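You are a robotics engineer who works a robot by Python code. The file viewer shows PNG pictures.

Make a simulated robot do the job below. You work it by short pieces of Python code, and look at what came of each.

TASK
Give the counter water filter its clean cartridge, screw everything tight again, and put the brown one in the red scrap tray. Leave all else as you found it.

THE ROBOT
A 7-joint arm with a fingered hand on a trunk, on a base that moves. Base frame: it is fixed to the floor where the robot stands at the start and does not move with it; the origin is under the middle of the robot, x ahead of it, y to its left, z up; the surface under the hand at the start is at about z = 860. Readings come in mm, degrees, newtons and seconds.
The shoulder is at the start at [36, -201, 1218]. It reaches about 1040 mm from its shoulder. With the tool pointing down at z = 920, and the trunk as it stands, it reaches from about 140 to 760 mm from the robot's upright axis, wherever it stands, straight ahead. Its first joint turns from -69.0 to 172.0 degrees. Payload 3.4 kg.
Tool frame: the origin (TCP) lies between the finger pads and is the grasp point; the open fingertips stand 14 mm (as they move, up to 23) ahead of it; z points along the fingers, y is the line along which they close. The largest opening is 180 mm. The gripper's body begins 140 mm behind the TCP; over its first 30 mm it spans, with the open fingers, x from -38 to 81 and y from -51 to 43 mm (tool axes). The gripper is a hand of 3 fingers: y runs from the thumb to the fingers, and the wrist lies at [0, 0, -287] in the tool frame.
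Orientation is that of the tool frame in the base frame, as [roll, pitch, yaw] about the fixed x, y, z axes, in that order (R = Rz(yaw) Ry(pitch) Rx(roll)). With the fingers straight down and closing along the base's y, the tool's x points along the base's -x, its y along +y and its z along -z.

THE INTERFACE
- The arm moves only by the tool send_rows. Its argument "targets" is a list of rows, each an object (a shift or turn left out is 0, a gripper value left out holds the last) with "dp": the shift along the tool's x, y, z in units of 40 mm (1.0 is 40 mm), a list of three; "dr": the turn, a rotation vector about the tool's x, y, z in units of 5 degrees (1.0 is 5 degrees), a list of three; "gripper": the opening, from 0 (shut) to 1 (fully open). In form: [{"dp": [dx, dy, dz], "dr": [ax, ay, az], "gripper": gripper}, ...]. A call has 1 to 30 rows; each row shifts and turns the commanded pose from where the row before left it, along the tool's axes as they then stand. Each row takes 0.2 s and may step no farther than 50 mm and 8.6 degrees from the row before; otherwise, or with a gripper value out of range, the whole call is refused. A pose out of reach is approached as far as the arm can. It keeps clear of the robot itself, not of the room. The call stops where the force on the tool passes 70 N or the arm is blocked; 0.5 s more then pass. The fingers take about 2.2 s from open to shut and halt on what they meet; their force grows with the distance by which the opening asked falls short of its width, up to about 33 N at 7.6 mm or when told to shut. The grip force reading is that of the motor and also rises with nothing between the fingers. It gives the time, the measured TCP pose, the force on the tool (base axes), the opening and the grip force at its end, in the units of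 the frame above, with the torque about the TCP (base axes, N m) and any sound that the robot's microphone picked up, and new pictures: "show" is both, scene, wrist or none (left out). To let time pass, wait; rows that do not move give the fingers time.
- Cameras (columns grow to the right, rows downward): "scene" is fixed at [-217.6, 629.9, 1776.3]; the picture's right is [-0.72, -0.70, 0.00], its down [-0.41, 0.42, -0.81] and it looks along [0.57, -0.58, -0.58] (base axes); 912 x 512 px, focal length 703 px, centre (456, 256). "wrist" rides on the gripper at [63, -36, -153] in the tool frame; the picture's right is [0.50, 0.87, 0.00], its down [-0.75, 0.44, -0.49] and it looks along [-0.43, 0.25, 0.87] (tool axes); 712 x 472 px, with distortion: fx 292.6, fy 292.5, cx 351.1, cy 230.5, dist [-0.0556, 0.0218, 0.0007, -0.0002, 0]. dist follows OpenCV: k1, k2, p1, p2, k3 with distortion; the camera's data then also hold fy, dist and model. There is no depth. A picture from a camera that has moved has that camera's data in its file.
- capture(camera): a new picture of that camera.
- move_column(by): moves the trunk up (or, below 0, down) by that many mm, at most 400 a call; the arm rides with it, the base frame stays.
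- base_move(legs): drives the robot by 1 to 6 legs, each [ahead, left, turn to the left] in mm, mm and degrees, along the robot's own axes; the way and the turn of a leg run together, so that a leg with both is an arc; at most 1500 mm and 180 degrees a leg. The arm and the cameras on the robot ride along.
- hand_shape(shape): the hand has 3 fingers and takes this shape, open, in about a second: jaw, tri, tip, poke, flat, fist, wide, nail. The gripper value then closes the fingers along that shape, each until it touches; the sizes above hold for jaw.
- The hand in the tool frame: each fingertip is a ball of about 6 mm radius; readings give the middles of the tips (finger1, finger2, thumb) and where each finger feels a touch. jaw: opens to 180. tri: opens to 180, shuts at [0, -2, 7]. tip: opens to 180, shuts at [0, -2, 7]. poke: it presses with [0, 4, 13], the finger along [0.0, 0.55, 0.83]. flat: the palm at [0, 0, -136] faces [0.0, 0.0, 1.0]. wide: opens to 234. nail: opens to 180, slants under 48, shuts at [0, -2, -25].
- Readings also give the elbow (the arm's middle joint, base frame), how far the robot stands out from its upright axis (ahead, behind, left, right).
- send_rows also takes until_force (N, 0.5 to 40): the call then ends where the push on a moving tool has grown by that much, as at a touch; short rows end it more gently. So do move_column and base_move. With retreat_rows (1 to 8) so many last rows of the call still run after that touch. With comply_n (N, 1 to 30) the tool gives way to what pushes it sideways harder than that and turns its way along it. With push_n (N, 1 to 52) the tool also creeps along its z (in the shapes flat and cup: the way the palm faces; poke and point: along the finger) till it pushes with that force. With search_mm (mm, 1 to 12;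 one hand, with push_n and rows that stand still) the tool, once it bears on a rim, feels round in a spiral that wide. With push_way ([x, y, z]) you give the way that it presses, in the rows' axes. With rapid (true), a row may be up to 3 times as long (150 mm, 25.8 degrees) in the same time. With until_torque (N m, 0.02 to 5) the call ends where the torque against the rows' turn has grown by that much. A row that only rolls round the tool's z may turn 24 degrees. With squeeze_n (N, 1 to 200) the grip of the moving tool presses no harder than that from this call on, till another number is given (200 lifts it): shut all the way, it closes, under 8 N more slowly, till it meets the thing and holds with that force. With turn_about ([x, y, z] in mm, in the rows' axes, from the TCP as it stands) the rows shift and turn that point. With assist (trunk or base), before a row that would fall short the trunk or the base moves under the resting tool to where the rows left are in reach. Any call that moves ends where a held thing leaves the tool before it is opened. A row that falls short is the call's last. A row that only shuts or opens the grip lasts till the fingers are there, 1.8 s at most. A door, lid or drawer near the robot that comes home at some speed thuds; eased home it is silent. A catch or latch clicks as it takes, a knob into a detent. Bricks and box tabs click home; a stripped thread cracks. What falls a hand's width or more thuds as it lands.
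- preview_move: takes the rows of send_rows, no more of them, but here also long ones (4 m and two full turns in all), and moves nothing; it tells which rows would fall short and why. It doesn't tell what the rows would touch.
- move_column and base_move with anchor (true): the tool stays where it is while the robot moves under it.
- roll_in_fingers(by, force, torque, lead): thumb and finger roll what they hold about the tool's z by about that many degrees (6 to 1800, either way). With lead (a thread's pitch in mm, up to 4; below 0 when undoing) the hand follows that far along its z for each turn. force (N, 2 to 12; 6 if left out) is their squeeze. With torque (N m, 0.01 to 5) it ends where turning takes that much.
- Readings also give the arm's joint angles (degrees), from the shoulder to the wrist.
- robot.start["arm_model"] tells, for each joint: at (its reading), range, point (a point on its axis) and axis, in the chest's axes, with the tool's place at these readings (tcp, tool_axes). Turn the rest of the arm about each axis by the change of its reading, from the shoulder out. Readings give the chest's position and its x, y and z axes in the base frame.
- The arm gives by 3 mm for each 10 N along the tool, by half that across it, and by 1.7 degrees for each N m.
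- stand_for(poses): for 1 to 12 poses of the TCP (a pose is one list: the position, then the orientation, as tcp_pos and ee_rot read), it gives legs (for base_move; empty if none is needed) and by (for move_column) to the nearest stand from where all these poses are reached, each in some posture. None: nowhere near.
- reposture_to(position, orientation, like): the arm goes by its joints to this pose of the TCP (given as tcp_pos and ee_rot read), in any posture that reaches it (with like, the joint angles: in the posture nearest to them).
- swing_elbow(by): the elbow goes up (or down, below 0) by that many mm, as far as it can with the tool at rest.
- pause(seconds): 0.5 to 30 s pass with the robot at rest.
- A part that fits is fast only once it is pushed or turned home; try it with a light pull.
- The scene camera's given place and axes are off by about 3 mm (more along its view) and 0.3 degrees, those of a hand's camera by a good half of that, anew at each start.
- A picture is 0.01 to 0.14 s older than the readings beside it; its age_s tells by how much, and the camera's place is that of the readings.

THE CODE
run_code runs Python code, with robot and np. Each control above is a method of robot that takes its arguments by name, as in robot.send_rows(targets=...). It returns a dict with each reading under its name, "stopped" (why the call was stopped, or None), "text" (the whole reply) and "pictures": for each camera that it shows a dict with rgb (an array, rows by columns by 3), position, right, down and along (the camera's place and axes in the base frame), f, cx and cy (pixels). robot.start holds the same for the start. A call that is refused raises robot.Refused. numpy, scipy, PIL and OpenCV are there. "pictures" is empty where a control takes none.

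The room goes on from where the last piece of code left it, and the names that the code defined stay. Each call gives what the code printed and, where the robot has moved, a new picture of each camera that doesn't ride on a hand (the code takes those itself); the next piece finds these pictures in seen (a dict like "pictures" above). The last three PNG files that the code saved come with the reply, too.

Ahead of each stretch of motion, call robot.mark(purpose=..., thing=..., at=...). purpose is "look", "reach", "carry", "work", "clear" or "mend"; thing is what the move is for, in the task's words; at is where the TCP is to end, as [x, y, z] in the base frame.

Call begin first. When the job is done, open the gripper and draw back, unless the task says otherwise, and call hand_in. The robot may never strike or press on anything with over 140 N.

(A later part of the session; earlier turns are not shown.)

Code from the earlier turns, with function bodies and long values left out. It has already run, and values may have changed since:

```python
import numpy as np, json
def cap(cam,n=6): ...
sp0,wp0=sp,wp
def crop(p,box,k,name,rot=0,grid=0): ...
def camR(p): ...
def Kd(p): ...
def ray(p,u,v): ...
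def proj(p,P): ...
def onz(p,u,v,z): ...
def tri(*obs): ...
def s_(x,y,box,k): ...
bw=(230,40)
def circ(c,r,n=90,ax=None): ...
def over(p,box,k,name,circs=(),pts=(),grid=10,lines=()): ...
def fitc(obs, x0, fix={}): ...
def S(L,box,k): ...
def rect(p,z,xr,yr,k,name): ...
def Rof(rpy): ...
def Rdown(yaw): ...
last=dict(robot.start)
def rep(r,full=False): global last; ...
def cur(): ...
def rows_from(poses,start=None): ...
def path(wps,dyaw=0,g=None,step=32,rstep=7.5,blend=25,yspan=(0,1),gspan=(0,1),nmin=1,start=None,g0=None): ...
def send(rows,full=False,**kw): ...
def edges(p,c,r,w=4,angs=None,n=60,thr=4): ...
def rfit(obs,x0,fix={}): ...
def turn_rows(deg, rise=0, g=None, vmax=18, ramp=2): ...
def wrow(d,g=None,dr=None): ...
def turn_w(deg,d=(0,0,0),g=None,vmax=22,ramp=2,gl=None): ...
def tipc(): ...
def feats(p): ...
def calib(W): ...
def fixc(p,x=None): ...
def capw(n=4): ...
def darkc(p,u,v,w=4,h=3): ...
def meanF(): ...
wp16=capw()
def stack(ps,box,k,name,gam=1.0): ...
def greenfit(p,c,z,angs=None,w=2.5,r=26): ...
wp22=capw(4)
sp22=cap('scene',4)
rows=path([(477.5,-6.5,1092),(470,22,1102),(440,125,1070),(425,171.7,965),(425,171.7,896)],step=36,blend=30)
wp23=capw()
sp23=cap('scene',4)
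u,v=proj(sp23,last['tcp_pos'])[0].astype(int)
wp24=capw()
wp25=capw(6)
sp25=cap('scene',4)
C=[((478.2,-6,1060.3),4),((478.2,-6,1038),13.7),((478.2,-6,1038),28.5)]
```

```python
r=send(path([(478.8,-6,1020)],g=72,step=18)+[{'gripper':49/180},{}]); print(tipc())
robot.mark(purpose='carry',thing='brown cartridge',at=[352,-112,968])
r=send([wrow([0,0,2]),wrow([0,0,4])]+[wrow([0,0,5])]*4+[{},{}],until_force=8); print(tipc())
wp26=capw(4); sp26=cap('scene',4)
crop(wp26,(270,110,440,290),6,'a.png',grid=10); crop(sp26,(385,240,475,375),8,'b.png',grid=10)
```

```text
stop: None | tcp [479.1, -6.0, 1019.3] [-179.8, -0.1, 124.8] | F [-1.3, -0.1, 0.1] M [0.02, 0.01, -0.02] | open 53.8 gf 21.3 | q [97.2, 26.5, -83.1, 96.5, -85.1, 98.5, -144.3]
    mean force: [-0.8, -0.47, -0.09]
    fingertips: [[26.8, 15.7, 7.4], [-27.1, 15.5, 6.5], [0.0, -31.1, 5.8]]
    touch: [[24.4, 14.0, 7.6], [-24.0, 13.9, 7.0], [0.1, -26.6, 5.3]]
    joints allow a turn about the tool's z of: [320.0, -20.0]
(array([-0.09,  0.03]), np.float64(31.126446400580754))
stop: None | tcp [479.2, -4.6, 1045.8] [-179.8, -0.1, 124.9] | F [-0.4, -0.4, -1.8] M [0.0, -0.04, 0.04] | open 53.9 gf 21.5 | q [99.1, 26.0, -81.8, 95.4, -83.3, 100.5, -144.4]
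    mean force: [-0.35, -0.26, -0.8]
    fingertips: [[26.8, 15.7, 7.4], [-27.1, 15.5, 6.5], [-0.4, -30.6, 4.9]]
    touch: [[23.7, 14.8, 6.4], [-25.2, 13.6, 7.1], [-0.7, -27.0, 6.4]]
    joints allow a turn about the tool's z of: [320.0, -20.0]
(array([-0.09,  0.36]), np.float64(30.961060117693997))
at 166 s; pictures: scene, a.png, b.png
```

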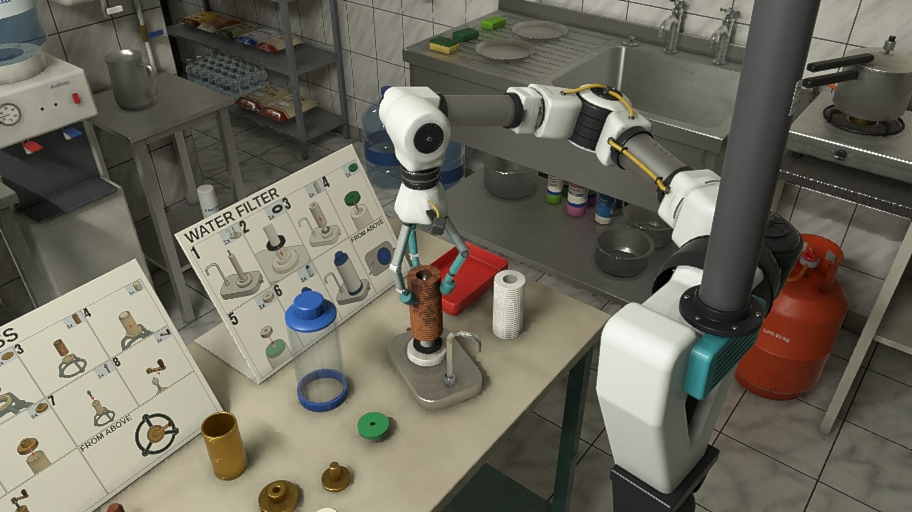

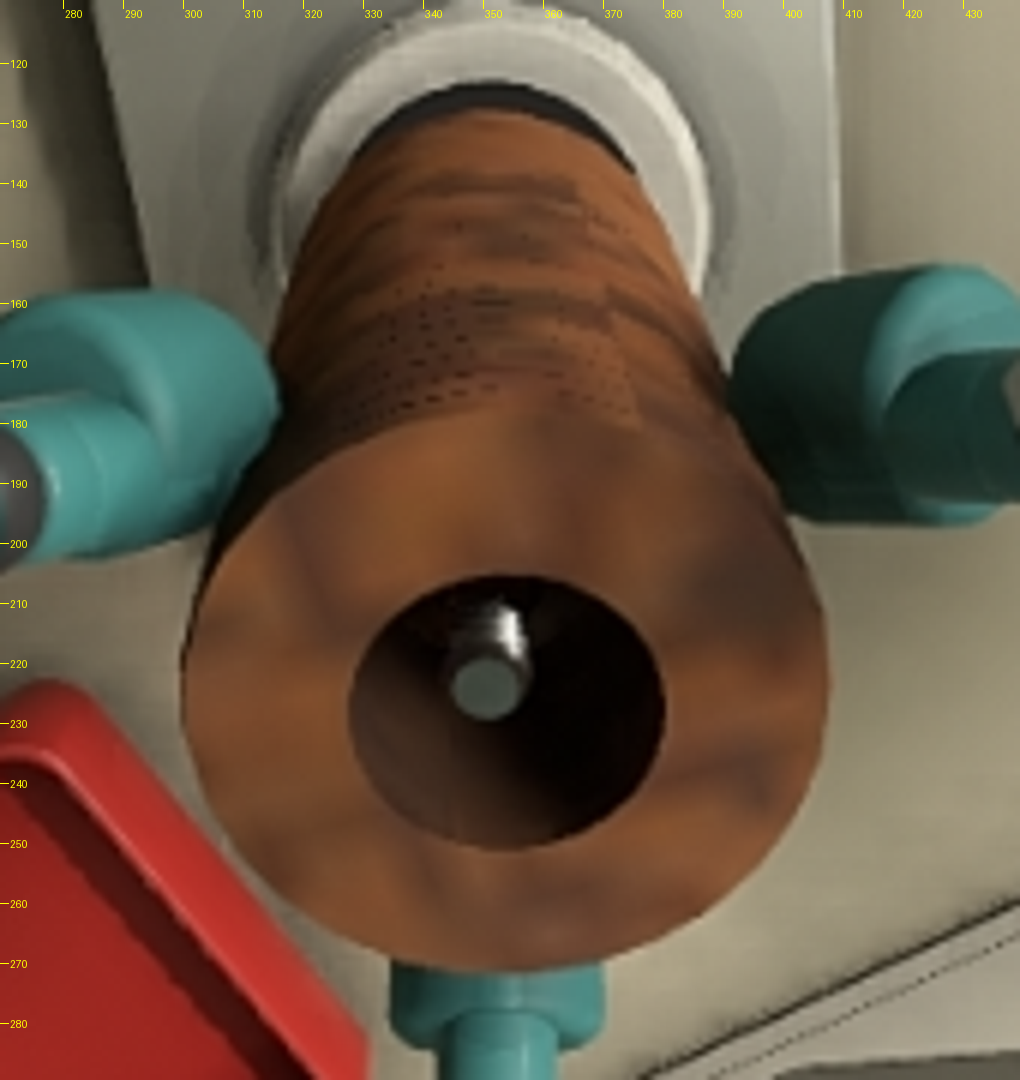

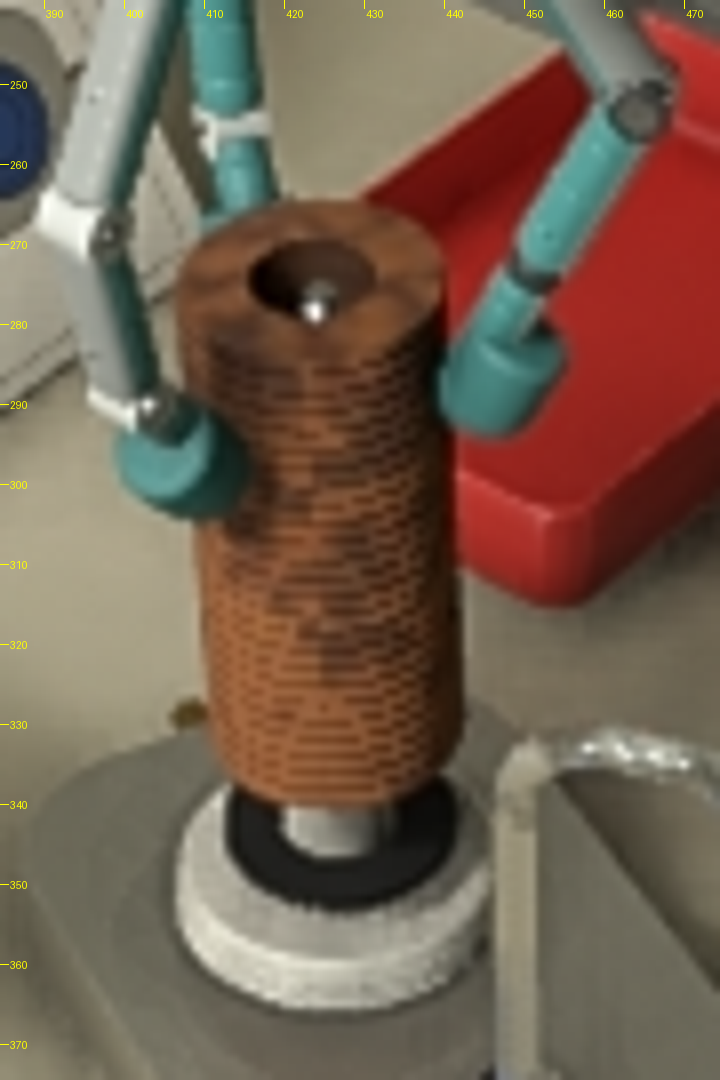

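```python
rows=path([(478.5,-5.5,1200),(410,-62,1195),(341,-104,1080),(341,-104,976)],step=32,blend=22)
pv=robot.preview_move(targets=rows)['text']; print(len(rows),pv)
if pv.startswith('every'):
    r=send(rows)
    r=send([wrow([0,0,-3]),wrow([0,0,-2])]+[wrow([0,0,-1.5])]*9,until_force=2.5)
    wp27=capw(); sp27=cap('scene',6)
    crop(wp27,(0,0,712,472),1.6,'a.png',grid=50); crop(sp27,(380,250,560,420),6,'b.png',grid=10)
```

```text
19 every row is in reach
fingertips at the last pose, as now bent (base frame): [[339.0, -73.0, 968.0], [370.0, -117.0, 968.0], [317.0, -121.0, 969.0]]
stop: None | tcp [341.8, -104.6, 976.1] [179.6, 0.2, 124.8] | F [0.3, -0.4, -0.8] M [0.02, -0.03, 0.01] | open 53.7 gf 20.4 | q [105.4, 46.1, -93.7, 128.6, -81.0, 88.9, -132.7]
    fingertips: [[27.0, 15.1, 7.1], [-26.7, 14.7, 6.0], [-0.1, -30.8, 5.3]]
    touch: [[24.1, 14.4, 6.7], [-25.2, 14.0, 6.3], [0.0, -28.1, 5.8]]
    joints allow a turn about the tool's z of: [310.0, -40.0]
stop: stopped in row 8: the force on the tool changed by as much as was asked; the commanded pose now lies on the row's line, as far along as the tool got | tcp [341.3, -103.8, 964.8] [179.7, 0.1, 124.9] | F [0.5, 0.1, 0.9] M [-0.03, 0.01, 0.03] | open 53.6 gf 20.7 | q [104.2, 46.1, -94.2, 128.8, -82.4, 88.3, -132.5]
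    fingertips: [[27.5, 15.3, 6.1], [-26.7, 14.7, 6.0], [-0.1, -30.8, 5.3]]
    touch: [[24.1, 14.3, 5.6], [-24.9, 13.3, 6.2], [-0.4, -28.1, 6.6]]
    joints allow a turn about the tool's z of: [310.0, -40.0]
    stopped in row 8: the force on the tool changed by as much as was asked; the commanded pose now lies on the row's line, as far along as the tool got
at 173 s; pictures: scene, a.png, b.png
```

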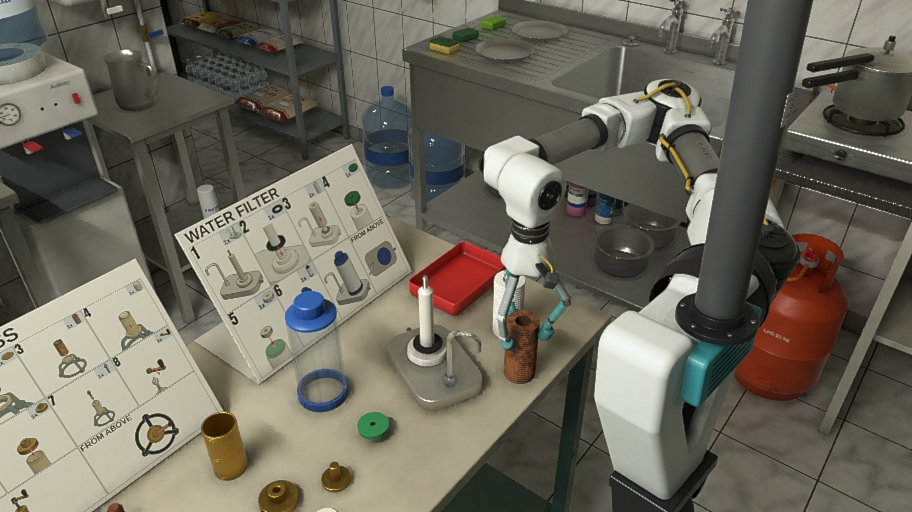

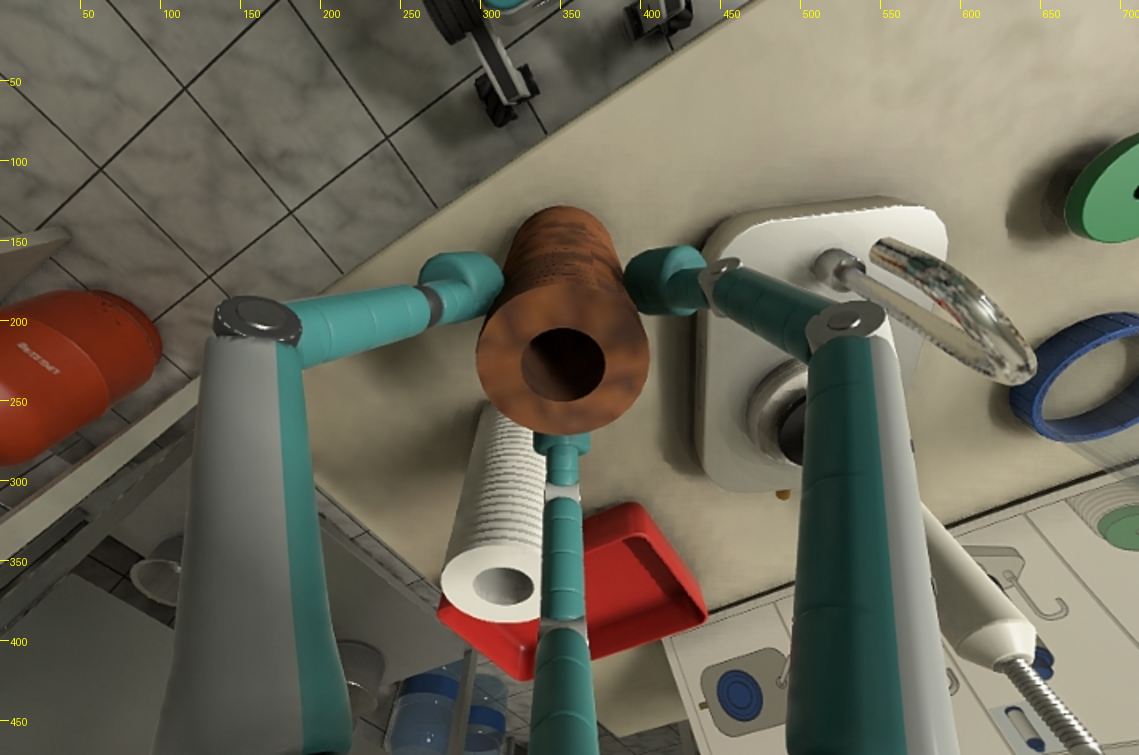

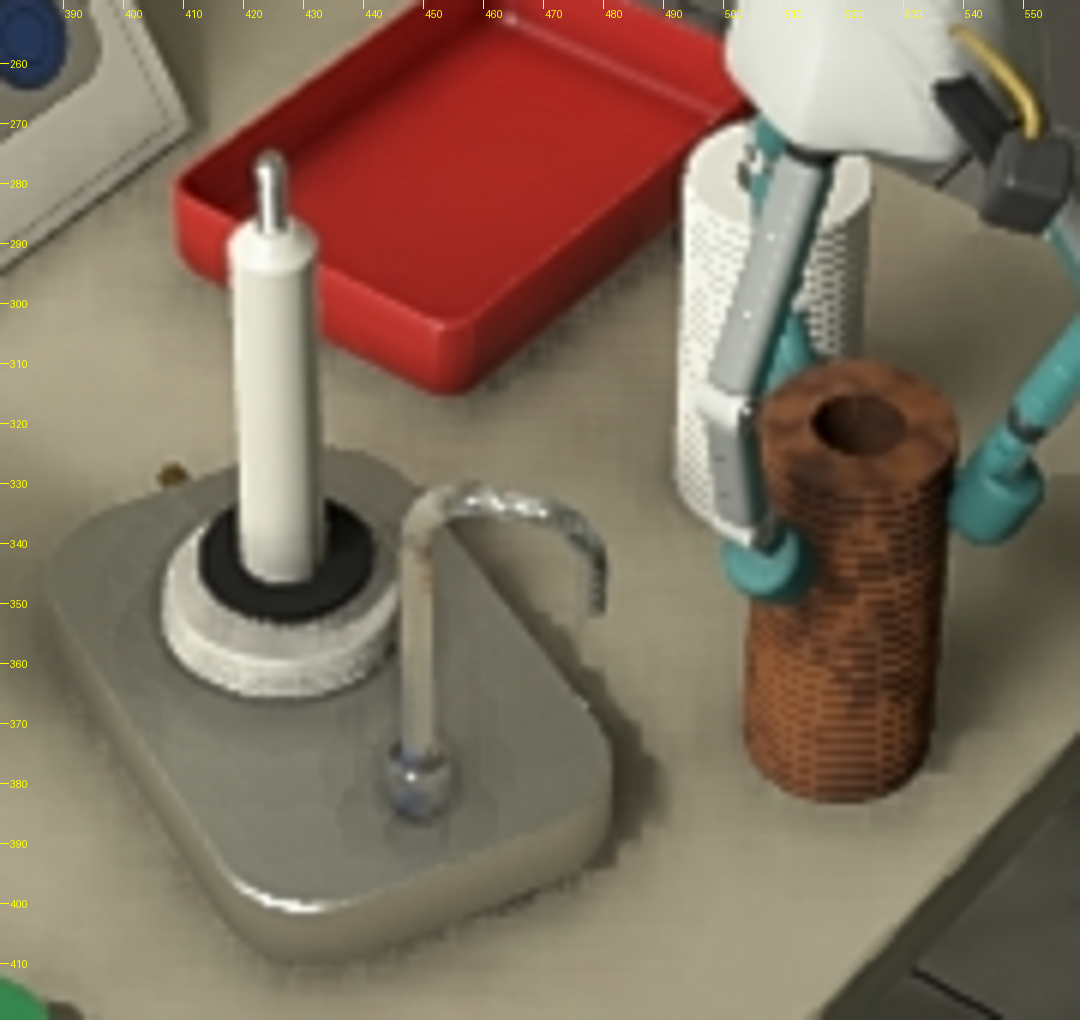

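```python
brown_tcp=np.array(last['tcp_pos'])
print(onz(wp27,502/1.6-.5,586/1.6-.5,985),onz(fixc(wp0),*s_(226,194,bw,5),985))
robot.mark(purpose='clear',thing='brown cartridge',at=[341.3,-103.8,1010])
r=send([{'gripper':62/180},wrow([0,0,1],g=73),wrow([0,0,10],g=74),wrow([0,0,20],g=74)])
robot.mark(purpose='reach',thing='clean cartridge',at=[434.5,-177,965])
r=send(path([(341.3,-103.8,1028),(434.5,-177,1035),(434.5,-177,1012)],g=78,step=30,blend=22))
wp28=capw(6); sp28=cap('scene',4)
e=edges(wp28,(434.5,-177,985),13.7,w=4); f1=rfit([(wp28,e)],[434.5,-177,985,13.7],{2:985}); print('bore',f1)
C=[((*f1[0][:2],985),13.7),((*f1[0][:2],985),28.5),((*f1[0][:2],860),28.5)]
over(wp28,(270,90,440,260),6,'a.png',C,grid=10); crop(sp28,(440,220,580,400),5,'b.png',grid=10)
```

```text
[ 433.23 -177.6   985.  ] [ 432.46 -176.17  985.  ]
stop: None | tcp [342.6, -104.3, 994.5] [179.7, 0.1, 124.9] | F [-0.1, -0.2, -0.3] M [0.02, 0.03, -0.01] | open 72.8 gf 0.0 | q [106.6, 46.0, -91.6, 127.9, -78.4, 90.7, -133.0]
    fingertips: [[38.0, 21.8, 7.6], [-37.3, 21.1, 7.9], [0.4, -43.5, 6.9]]
    joints allow a turn about the tool's z of: [310.0, -40.0]
stop: None | tcp [434.5, -177.8, 1014.3] [-179.8, 0.2, 124.9] | F [0.1, -0.4, 1.3] M [0.03, 0.0, 0.02] | open 76.5 gf 0.0 | q [105.7, 53.9, -91.6, 113.6, -80.1, 95.2, -154.9]
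    fingertips: [[39.0, 22.1, 7.0], [-38.5, 21.7, 7.5], [0.2, -45.1, 7.3]]
    joints allow a turn about the tool's z of: [330.0, -10.0]
bore (array([ 433.26, -177.58,  985.  ,   13.61]), np.float64(0.06), [59])
at 177 s; pictures: scene, a.png, b.png
```

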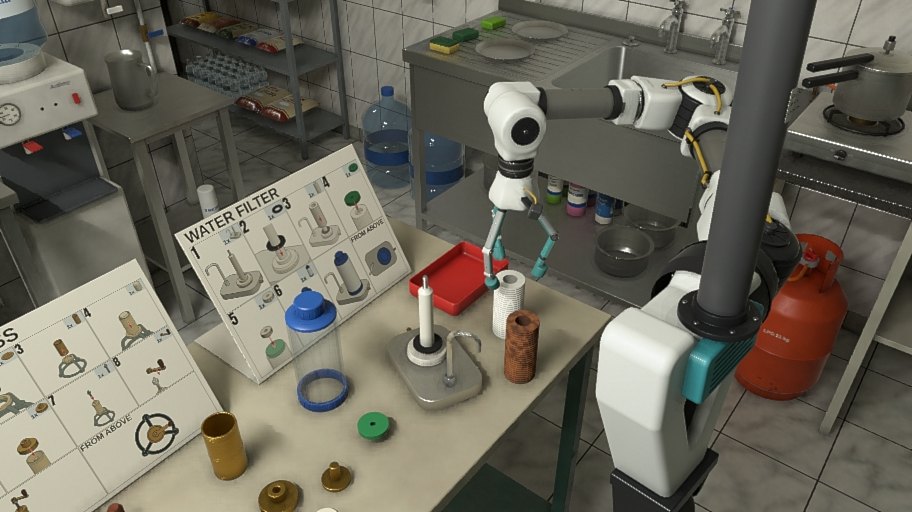

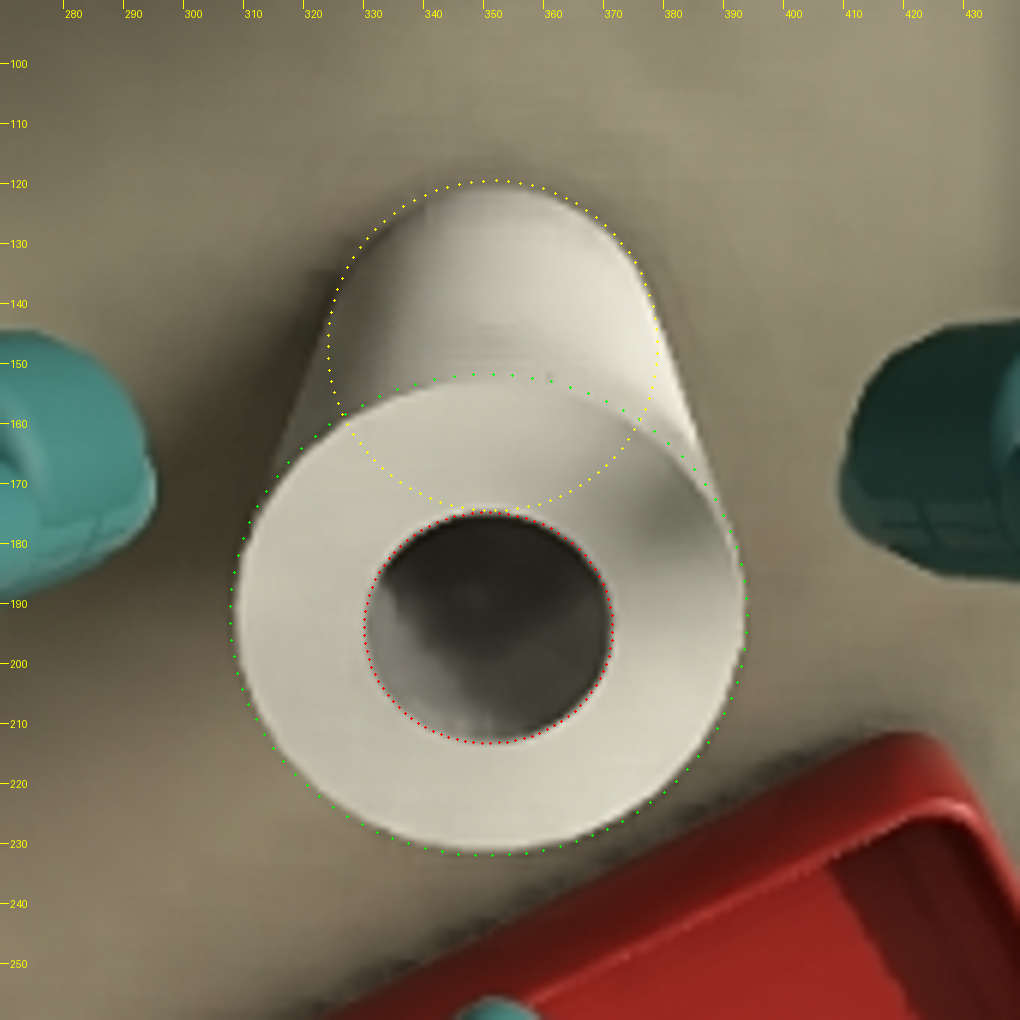

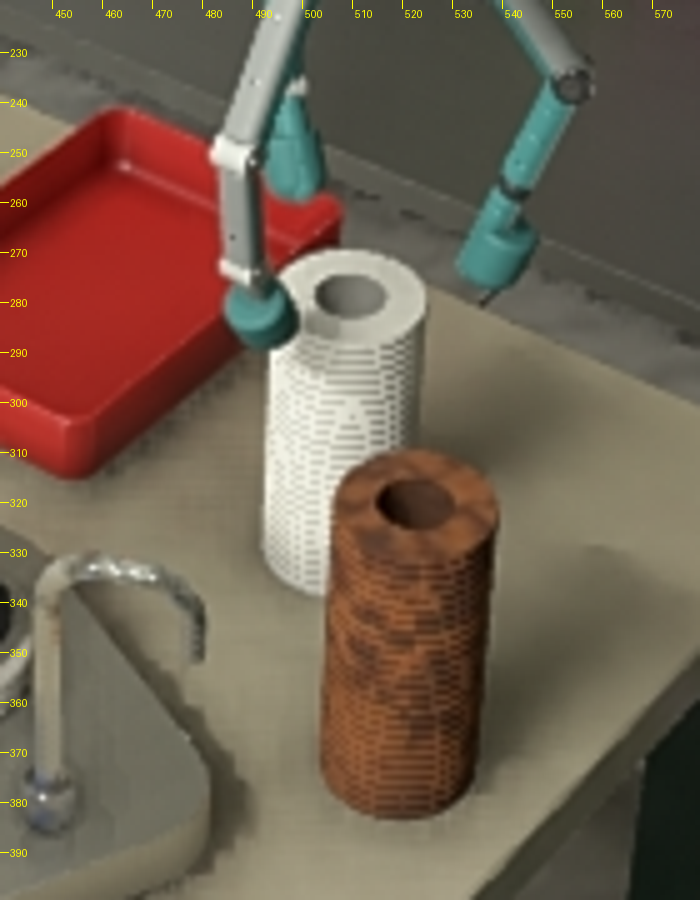

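```python
r=send(path([(433.3,-177.7,965)],g=70,step=18)+[{'gripper':58/180},{'gripper':49/180},{}]); print(tipc())
wp29=capw(4)
if last['gripper_force']>10 and np.linalg.norm(tipc()[0])<2.5:
    robot.mark(purpose='carry',thing='clean cartridge',at=[478.4,-5.8,1018])
    rows=path([(433.3,-177.7,1040),(445,-135,1150),(474,-25,1195),(478.4,-5.8,1192),(478.4,-5.8,1177)],step=32,blend=35)
    pv=robot.preview_move(targets=rows)['text']; print(len(rows),pv)
    if pv.startswith('every'): r=send(rows)
print(tipc())
wp30=capw(6); sp30=cap('scene',6)
tp,tR=cur()
C=[((*tp[:2],tp[2]+20),13.7),((*tp[:2],tp[2]+20),28.2),((*tp[:2],tp[2]-105),28.2),((478.3,-6,903),35),((478.3,-6,1060),4)]
over(wp30,(270,80,440,290),5,'a.png',C,grid=10); crop(sp30,(380,180,480,370),6,'b.png',grid=10)
```

```text
stop: None | tcp [432.3, -176.7, 963.9] [179.9, -0.1, 125.0] | F [0.2, -0.9, -1.2] M [0.02, 0.02, -0.01] | open 55.7 gf 28.5 | q [99.4, 54.8, -93.2, 115.1, -85.9, 90.4, -154.6]
    mean force: [-0.05, -0.02, 0.07]
    fingertips: [[26.7, 16.1, 5.7], [-26.9, 16.9, 6.1], [-0.6, -29.7, 5.5]]
    touch: [[24.9, 15.3, 5.8], [-23.7, 15.8, 5.7], [-0.1, -27.3, 5.2]]
    joints allow a turn about the tool's z of: [330.0, -10.0]
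(array([-0.33,  1.17]), np.float64(30.87585328216413))
14 every row is in reach
fingertips at the last pose, as now bent (base frame): [[476.0, 26.0, 1172.0], [508.0, -18.0, 1172.0], [454.0, -23.0, 1173.0]]
stop: None | tcp [478.1, -7.1, 1176.9] [179.9, 0.0, 125.0] | F [0.4, -0.1, -2.0] M [-0.01, 0.02, -0.01] | open 55.4 gf 28.0 | q [114.9, 24.2, -84.8, 87.0, -70.2, 104.7, -148.5]
    fingertips: [[26.9, 17.2, 5.6], [-27.0, 15.6, 6.6], [-0.6, -29.7, 5.5]]
    touch: [[25.0, 14.9, 6.0], [-25.2, 15.2, 6.3], [-0.1, -27.0, 5.4]]
    joints allow a turn about the tool's z of: [350.0, -20.0]
(array([0.4 , 1.23]), np.float64(30.94193175294374))
at 183 s; pictures: scene, a.png, b.png
```

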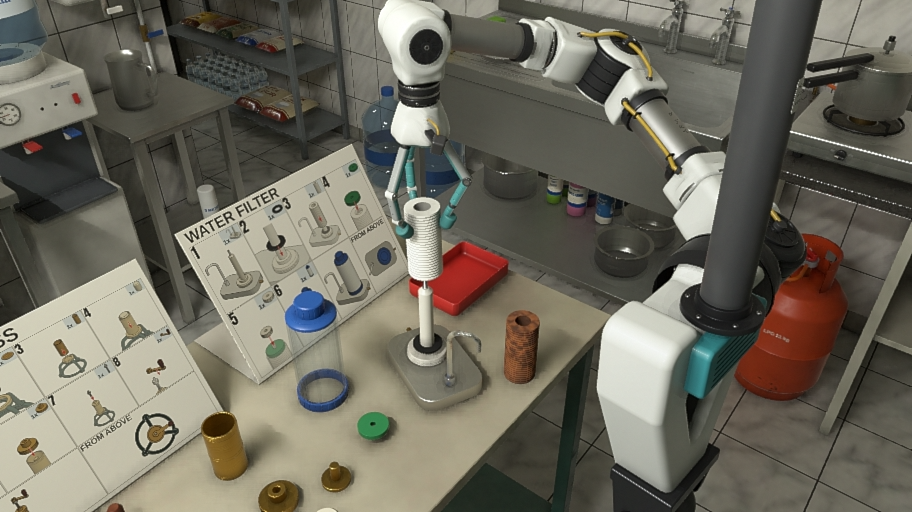

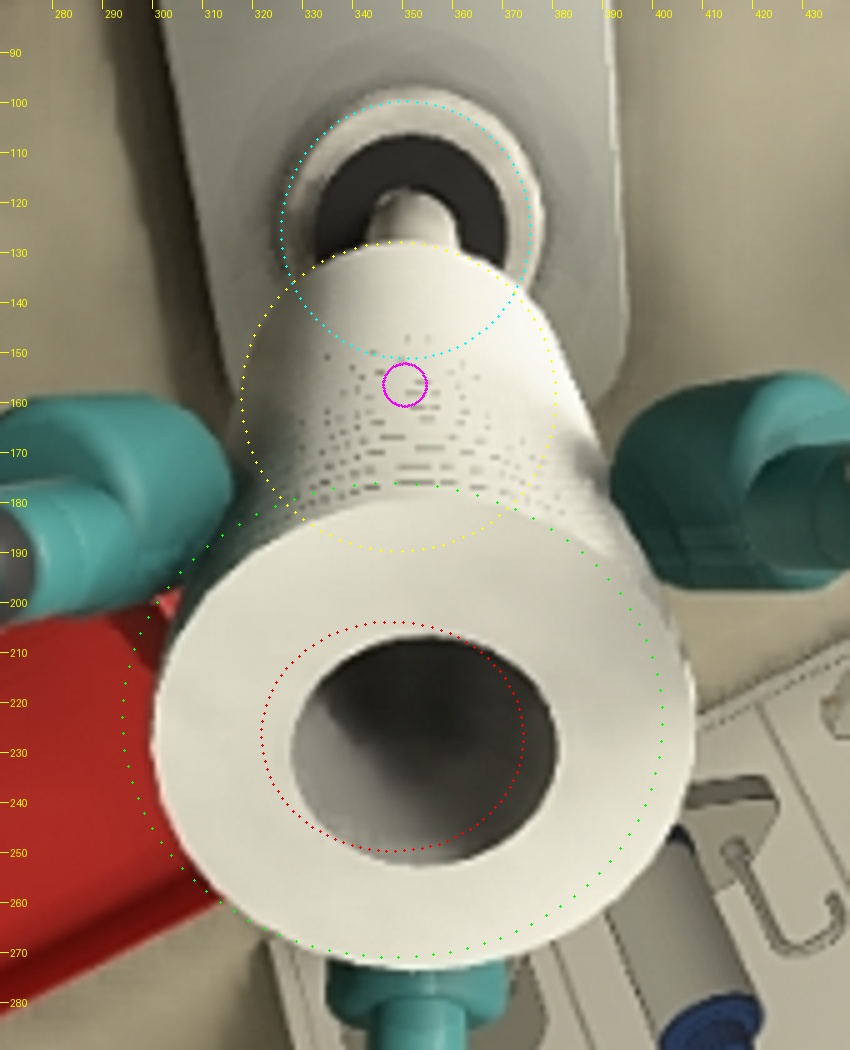

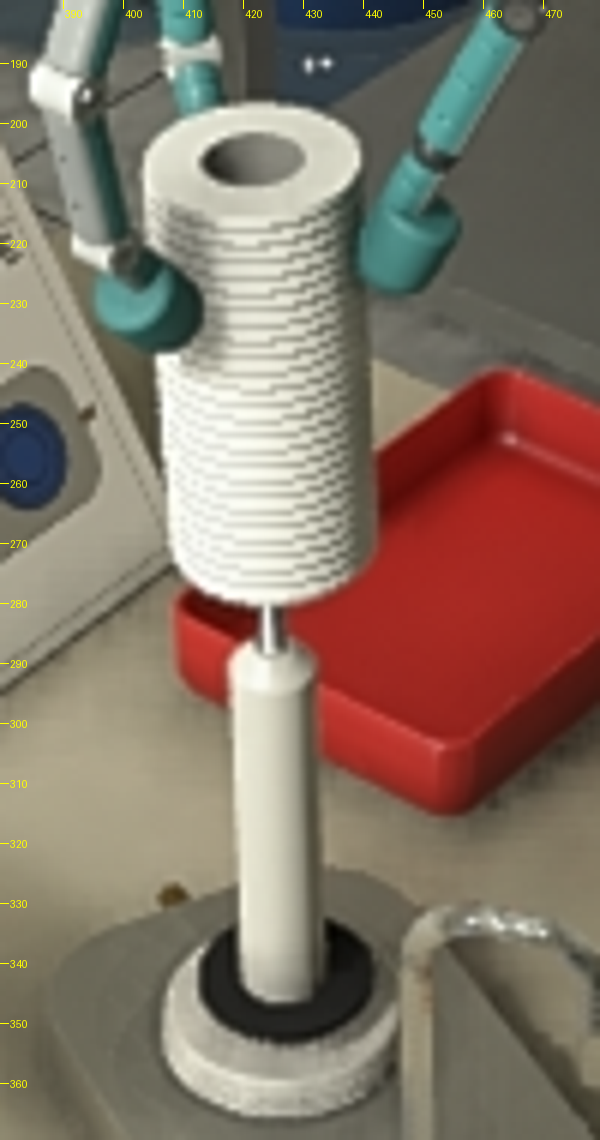

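```python
rows=[wrow([0.4,1.2,-8]),wrow([0,0,-10])]+[wrow([0,0,-15])]*8+[wrow([0,0,-10]),wrow([0,0,-5])]+[wrow([0,0,-2])]*7
r=send(rows,until_force=5); print(tipc())
wp31=capw(4); sp31=cap('scene',6)
crop(wp31,(270,100,440,290),5,'a.png',grid=10); crop(sp31,(385,240,475,375),8,'b.png',grid=10)
```

```text
stop: stopped in row 19: the force on the tool changed by as much as was asked; the commanded pose now lies on the row's line, as far along as the tool got | tcp [479.6, -4.1, 1017.5] [179.8, -0.1, 125.0] | F [-0.2, 0.1, 0.7] M [0.0, -0.03, 0.01] | open 55.4 gf 28.0 | q [104.7, 27.0, -92.1, 97.0, -79.5, 91.8, -144.9]
    fingertips: [[27.0, 15.8, 5.9], [-27.0, 15.6, 6.6], [0.2, -30.8, 5.5]]
    touch: [[25.9, 14.6, 5.9], [-24.2, 15.0, 6.4], [0.2, -27.8, 5.6]]
    joints allow a turn about the tool's z of: [340.0, -20.0]
    stopped in row 19: the force on the tool changed by as much as was asked; the commanded pose now lies on the row's line, as far along as the tool got
(array([0.06, 0.29]), np.float64(31.088961115060737))
at 191 s; pictures: scene, a.png, b.png
```

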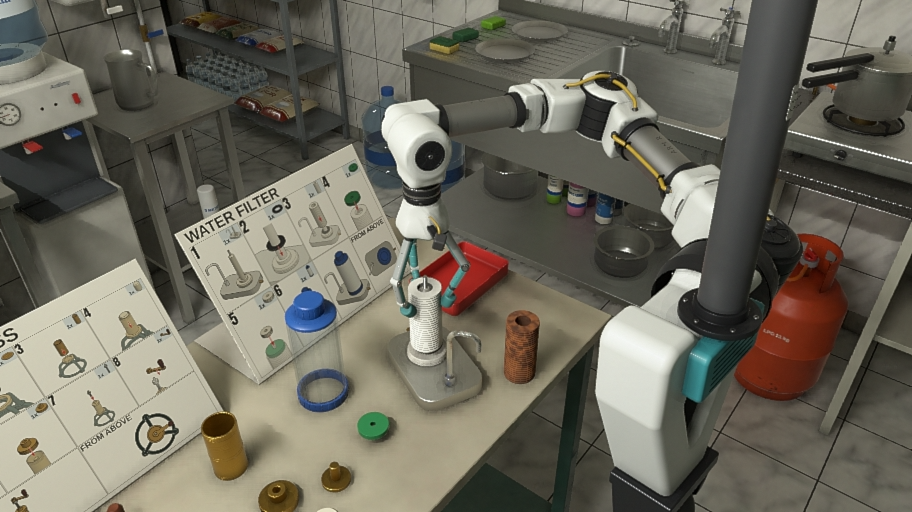

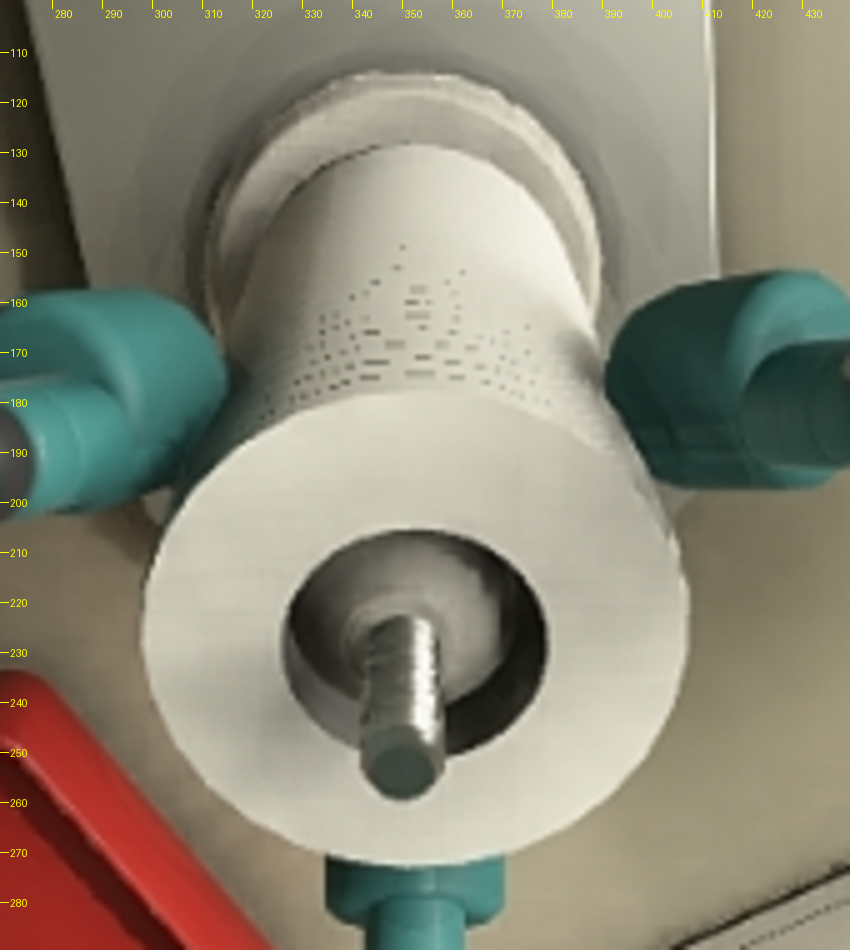

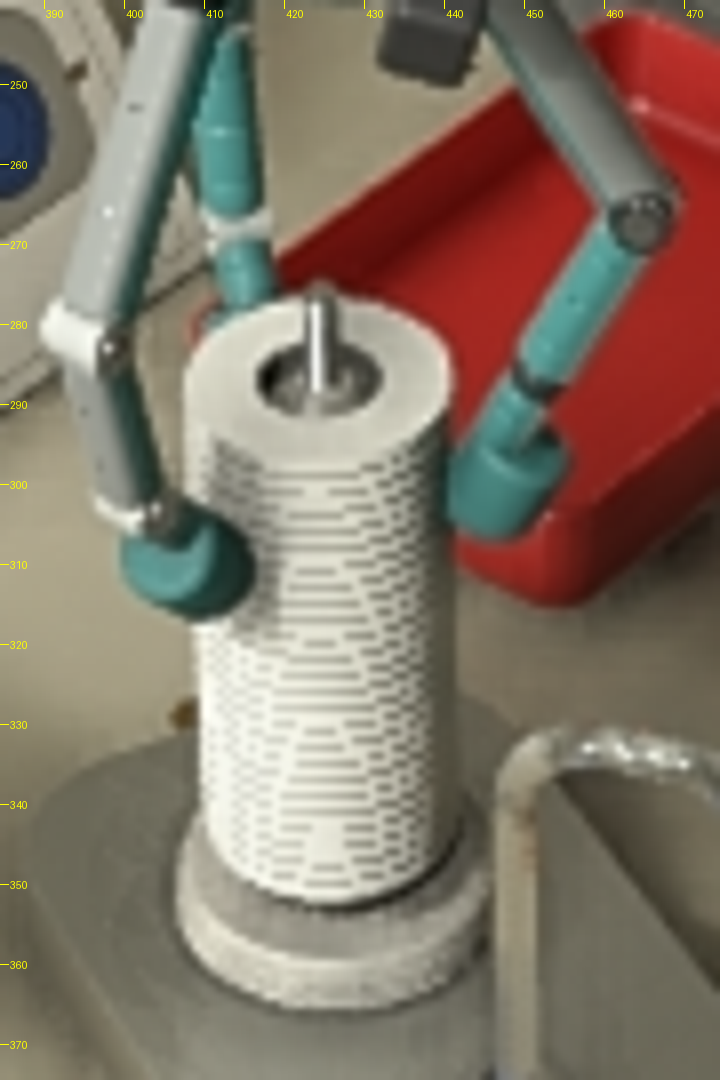

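```python
robot.mark(purpose='clear',thing='clean cartridge',at=[479,-5,1085])
r=send([{'gripper':63/180},wrow([0,0,1],g=74),wrow([0,0,10],g=76),wrow([0,0,20],g=76)])
robot.mark(purpose='reach',thing='green disc',at=[423.8,171.8,886])
r=send(path([(479,-5,1092),(470,22,1105),(440,125,1070),(424,171.8,970),(424,171.8,908)],g=70,step=36,blend=28))
wp32=capw(6); sp32=cap('scene',4)
e=edges(wp32,(424,171.8,882),26,w=4,angs=np.arange(-125,55,4)); f1=rfit([(wp32,e)],[424,171.8,882,26],{2:882}); print('disc',f1,last['tcp_pos'])
over(wp32,(290,120,420,250),7,'a.png',[((*f1[0][:2],882),f1[0][3]),((*f1[0][:2],882),5)],grid=10)
crop(sp32,(340,240,470,450),5,'b.png',grid=10)
```

```text
stop: None | tcp [479.2, -5.7, 1047.6] [179.8, -0.2, 124.8] | F [0.0, -0.5, -0.6] M [0.02, 0.01, 0.02] | open 76.2 gf 0.1 | q [106.7, 26.7, -90.4, 95.9, -77.5, 94.3, -145.3]
    fingertips: [[38.4, 21.7, 7.5], [-38.3, 21.2, 6.2], [-0.8, -43.4, 5.6]]
    joints allow a turn about the tool's z of: [340.0, -20.0]
stop: None | tcp [423.7, 172.3, 908.1] [-179.9, 0.2, 124.8] | F [0.0, 0.5, 0.1] M [-0.01, -0.02, -0.01] | open 70.1 gf 0.1 | q [97.4, 1.4, -98.5, 86.6, -85.2, 82.1, -130.3]
    fingertips: [[35.7, 21.2, 8.0], [-36.1, 20.2, 8.0], [0.4, -41.5, 6.8]]
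    joints allow a turn about the tool's z of: [330.0, -40.0]
disc (array([424.41, 171.68, 882.  ,  25.47]), np.float64(0.09), [35]) [423.7, 172.3, 908.1]
at 197 s; pictures: scene, a.png, b.png
```

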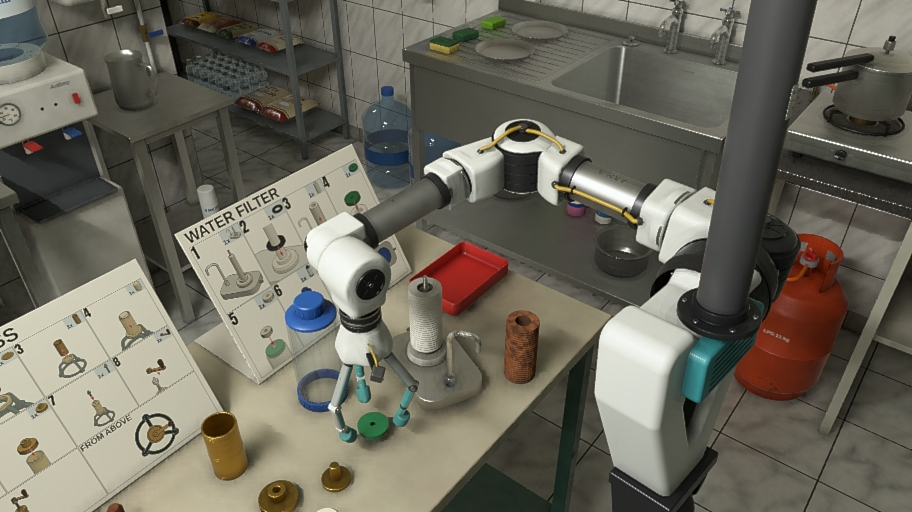

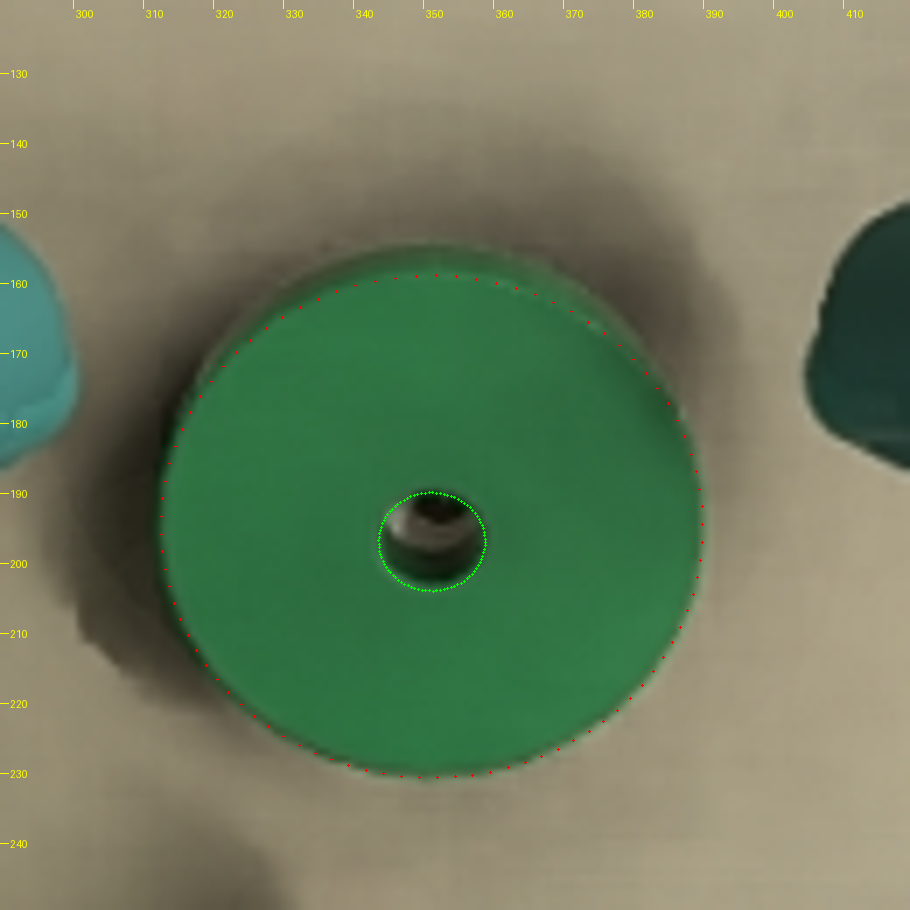

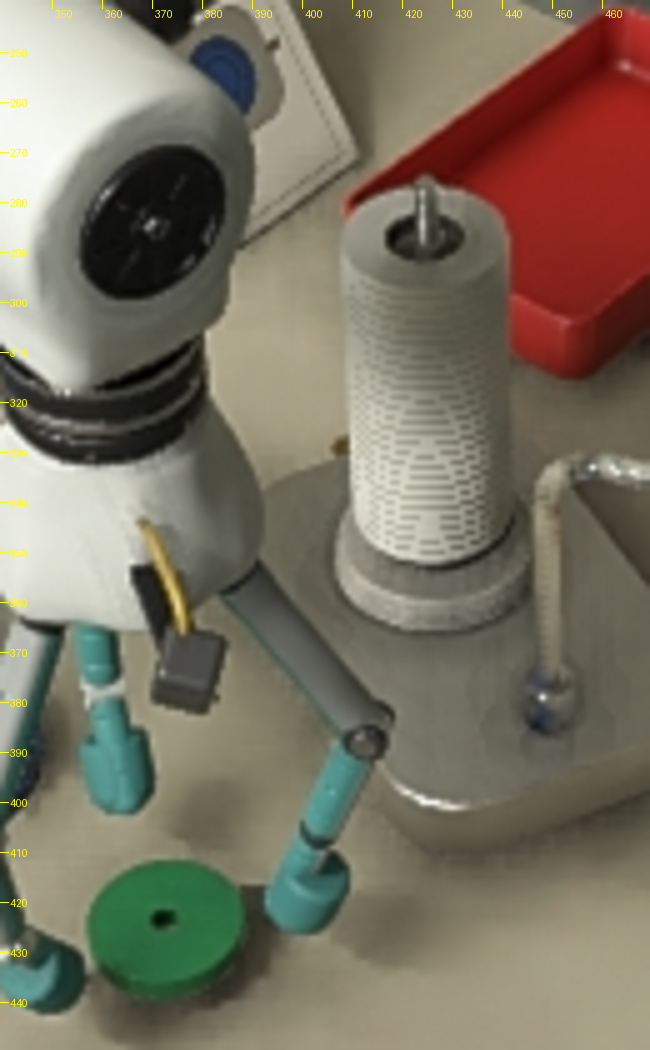

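```python
r=send(path([(424.2,171.7,885.6)],g=62,step=12))
if abs(last['tcp_pos'][2]-885.6)<1.2:
    r=send([{'gripper':53/180},{'gripper':42.5/180},{},{}]); print(tipc())
wp33=capw(4); sp33=cap('scene',4)
crop(wp33,(280,130,430,280),7,'a.png',grid=10); crop(sp33,(331,382,411,452),12,'b.png',grid=10)
```

```text
stop: None | tcp [423.5, 172.8, 885.1] [-179.9, 0.3, 124.9] | F [-0.6, 0.5, -1.1] M [0.01, -0.01, -0.03] | open 61.8 gf 0.1 | q [95.6, 1.3, -99.9, 86.3, -86.9, 80.6, -130.4]
    fingertips: [[32.6, 19.0, 7.6], [-32.6, 18.8, 7.8], [0.5, -37.6, 8.1]]
    joints allow a turn about the tool's z of: [330.0, -40.0]
stop: None | tcp [423.5, 172.7, 885.2] [-179.9, 0.2, 124.7] | F [0.5, -0.3, 0.0] M [0.02, -0.01, 0.03] | open 47.9 gf 25.4 | q [95.6, 1.3, -99.9, 86.3, -86.9, 80.6, -130.3]
    mean force: [-0.15, -0.09, 0.02]
    fingertips: [[24.4, 14.7, 5.9], [-25.3, 14.8, 7.3], [0.3, -27.9, 5.3]]
    touch: [[21.7, 13.2, 6.3], [-21.1, 13.5, 6.4], [0.3, -24.0, 5.4]]
    joints allow a turn about the tool's z of: [330.0, -40.0]
(array([-0.48,  0.66]), np.float64(28.567961406403114))
at 199 s; pictures: scene, a.png, b.png
```

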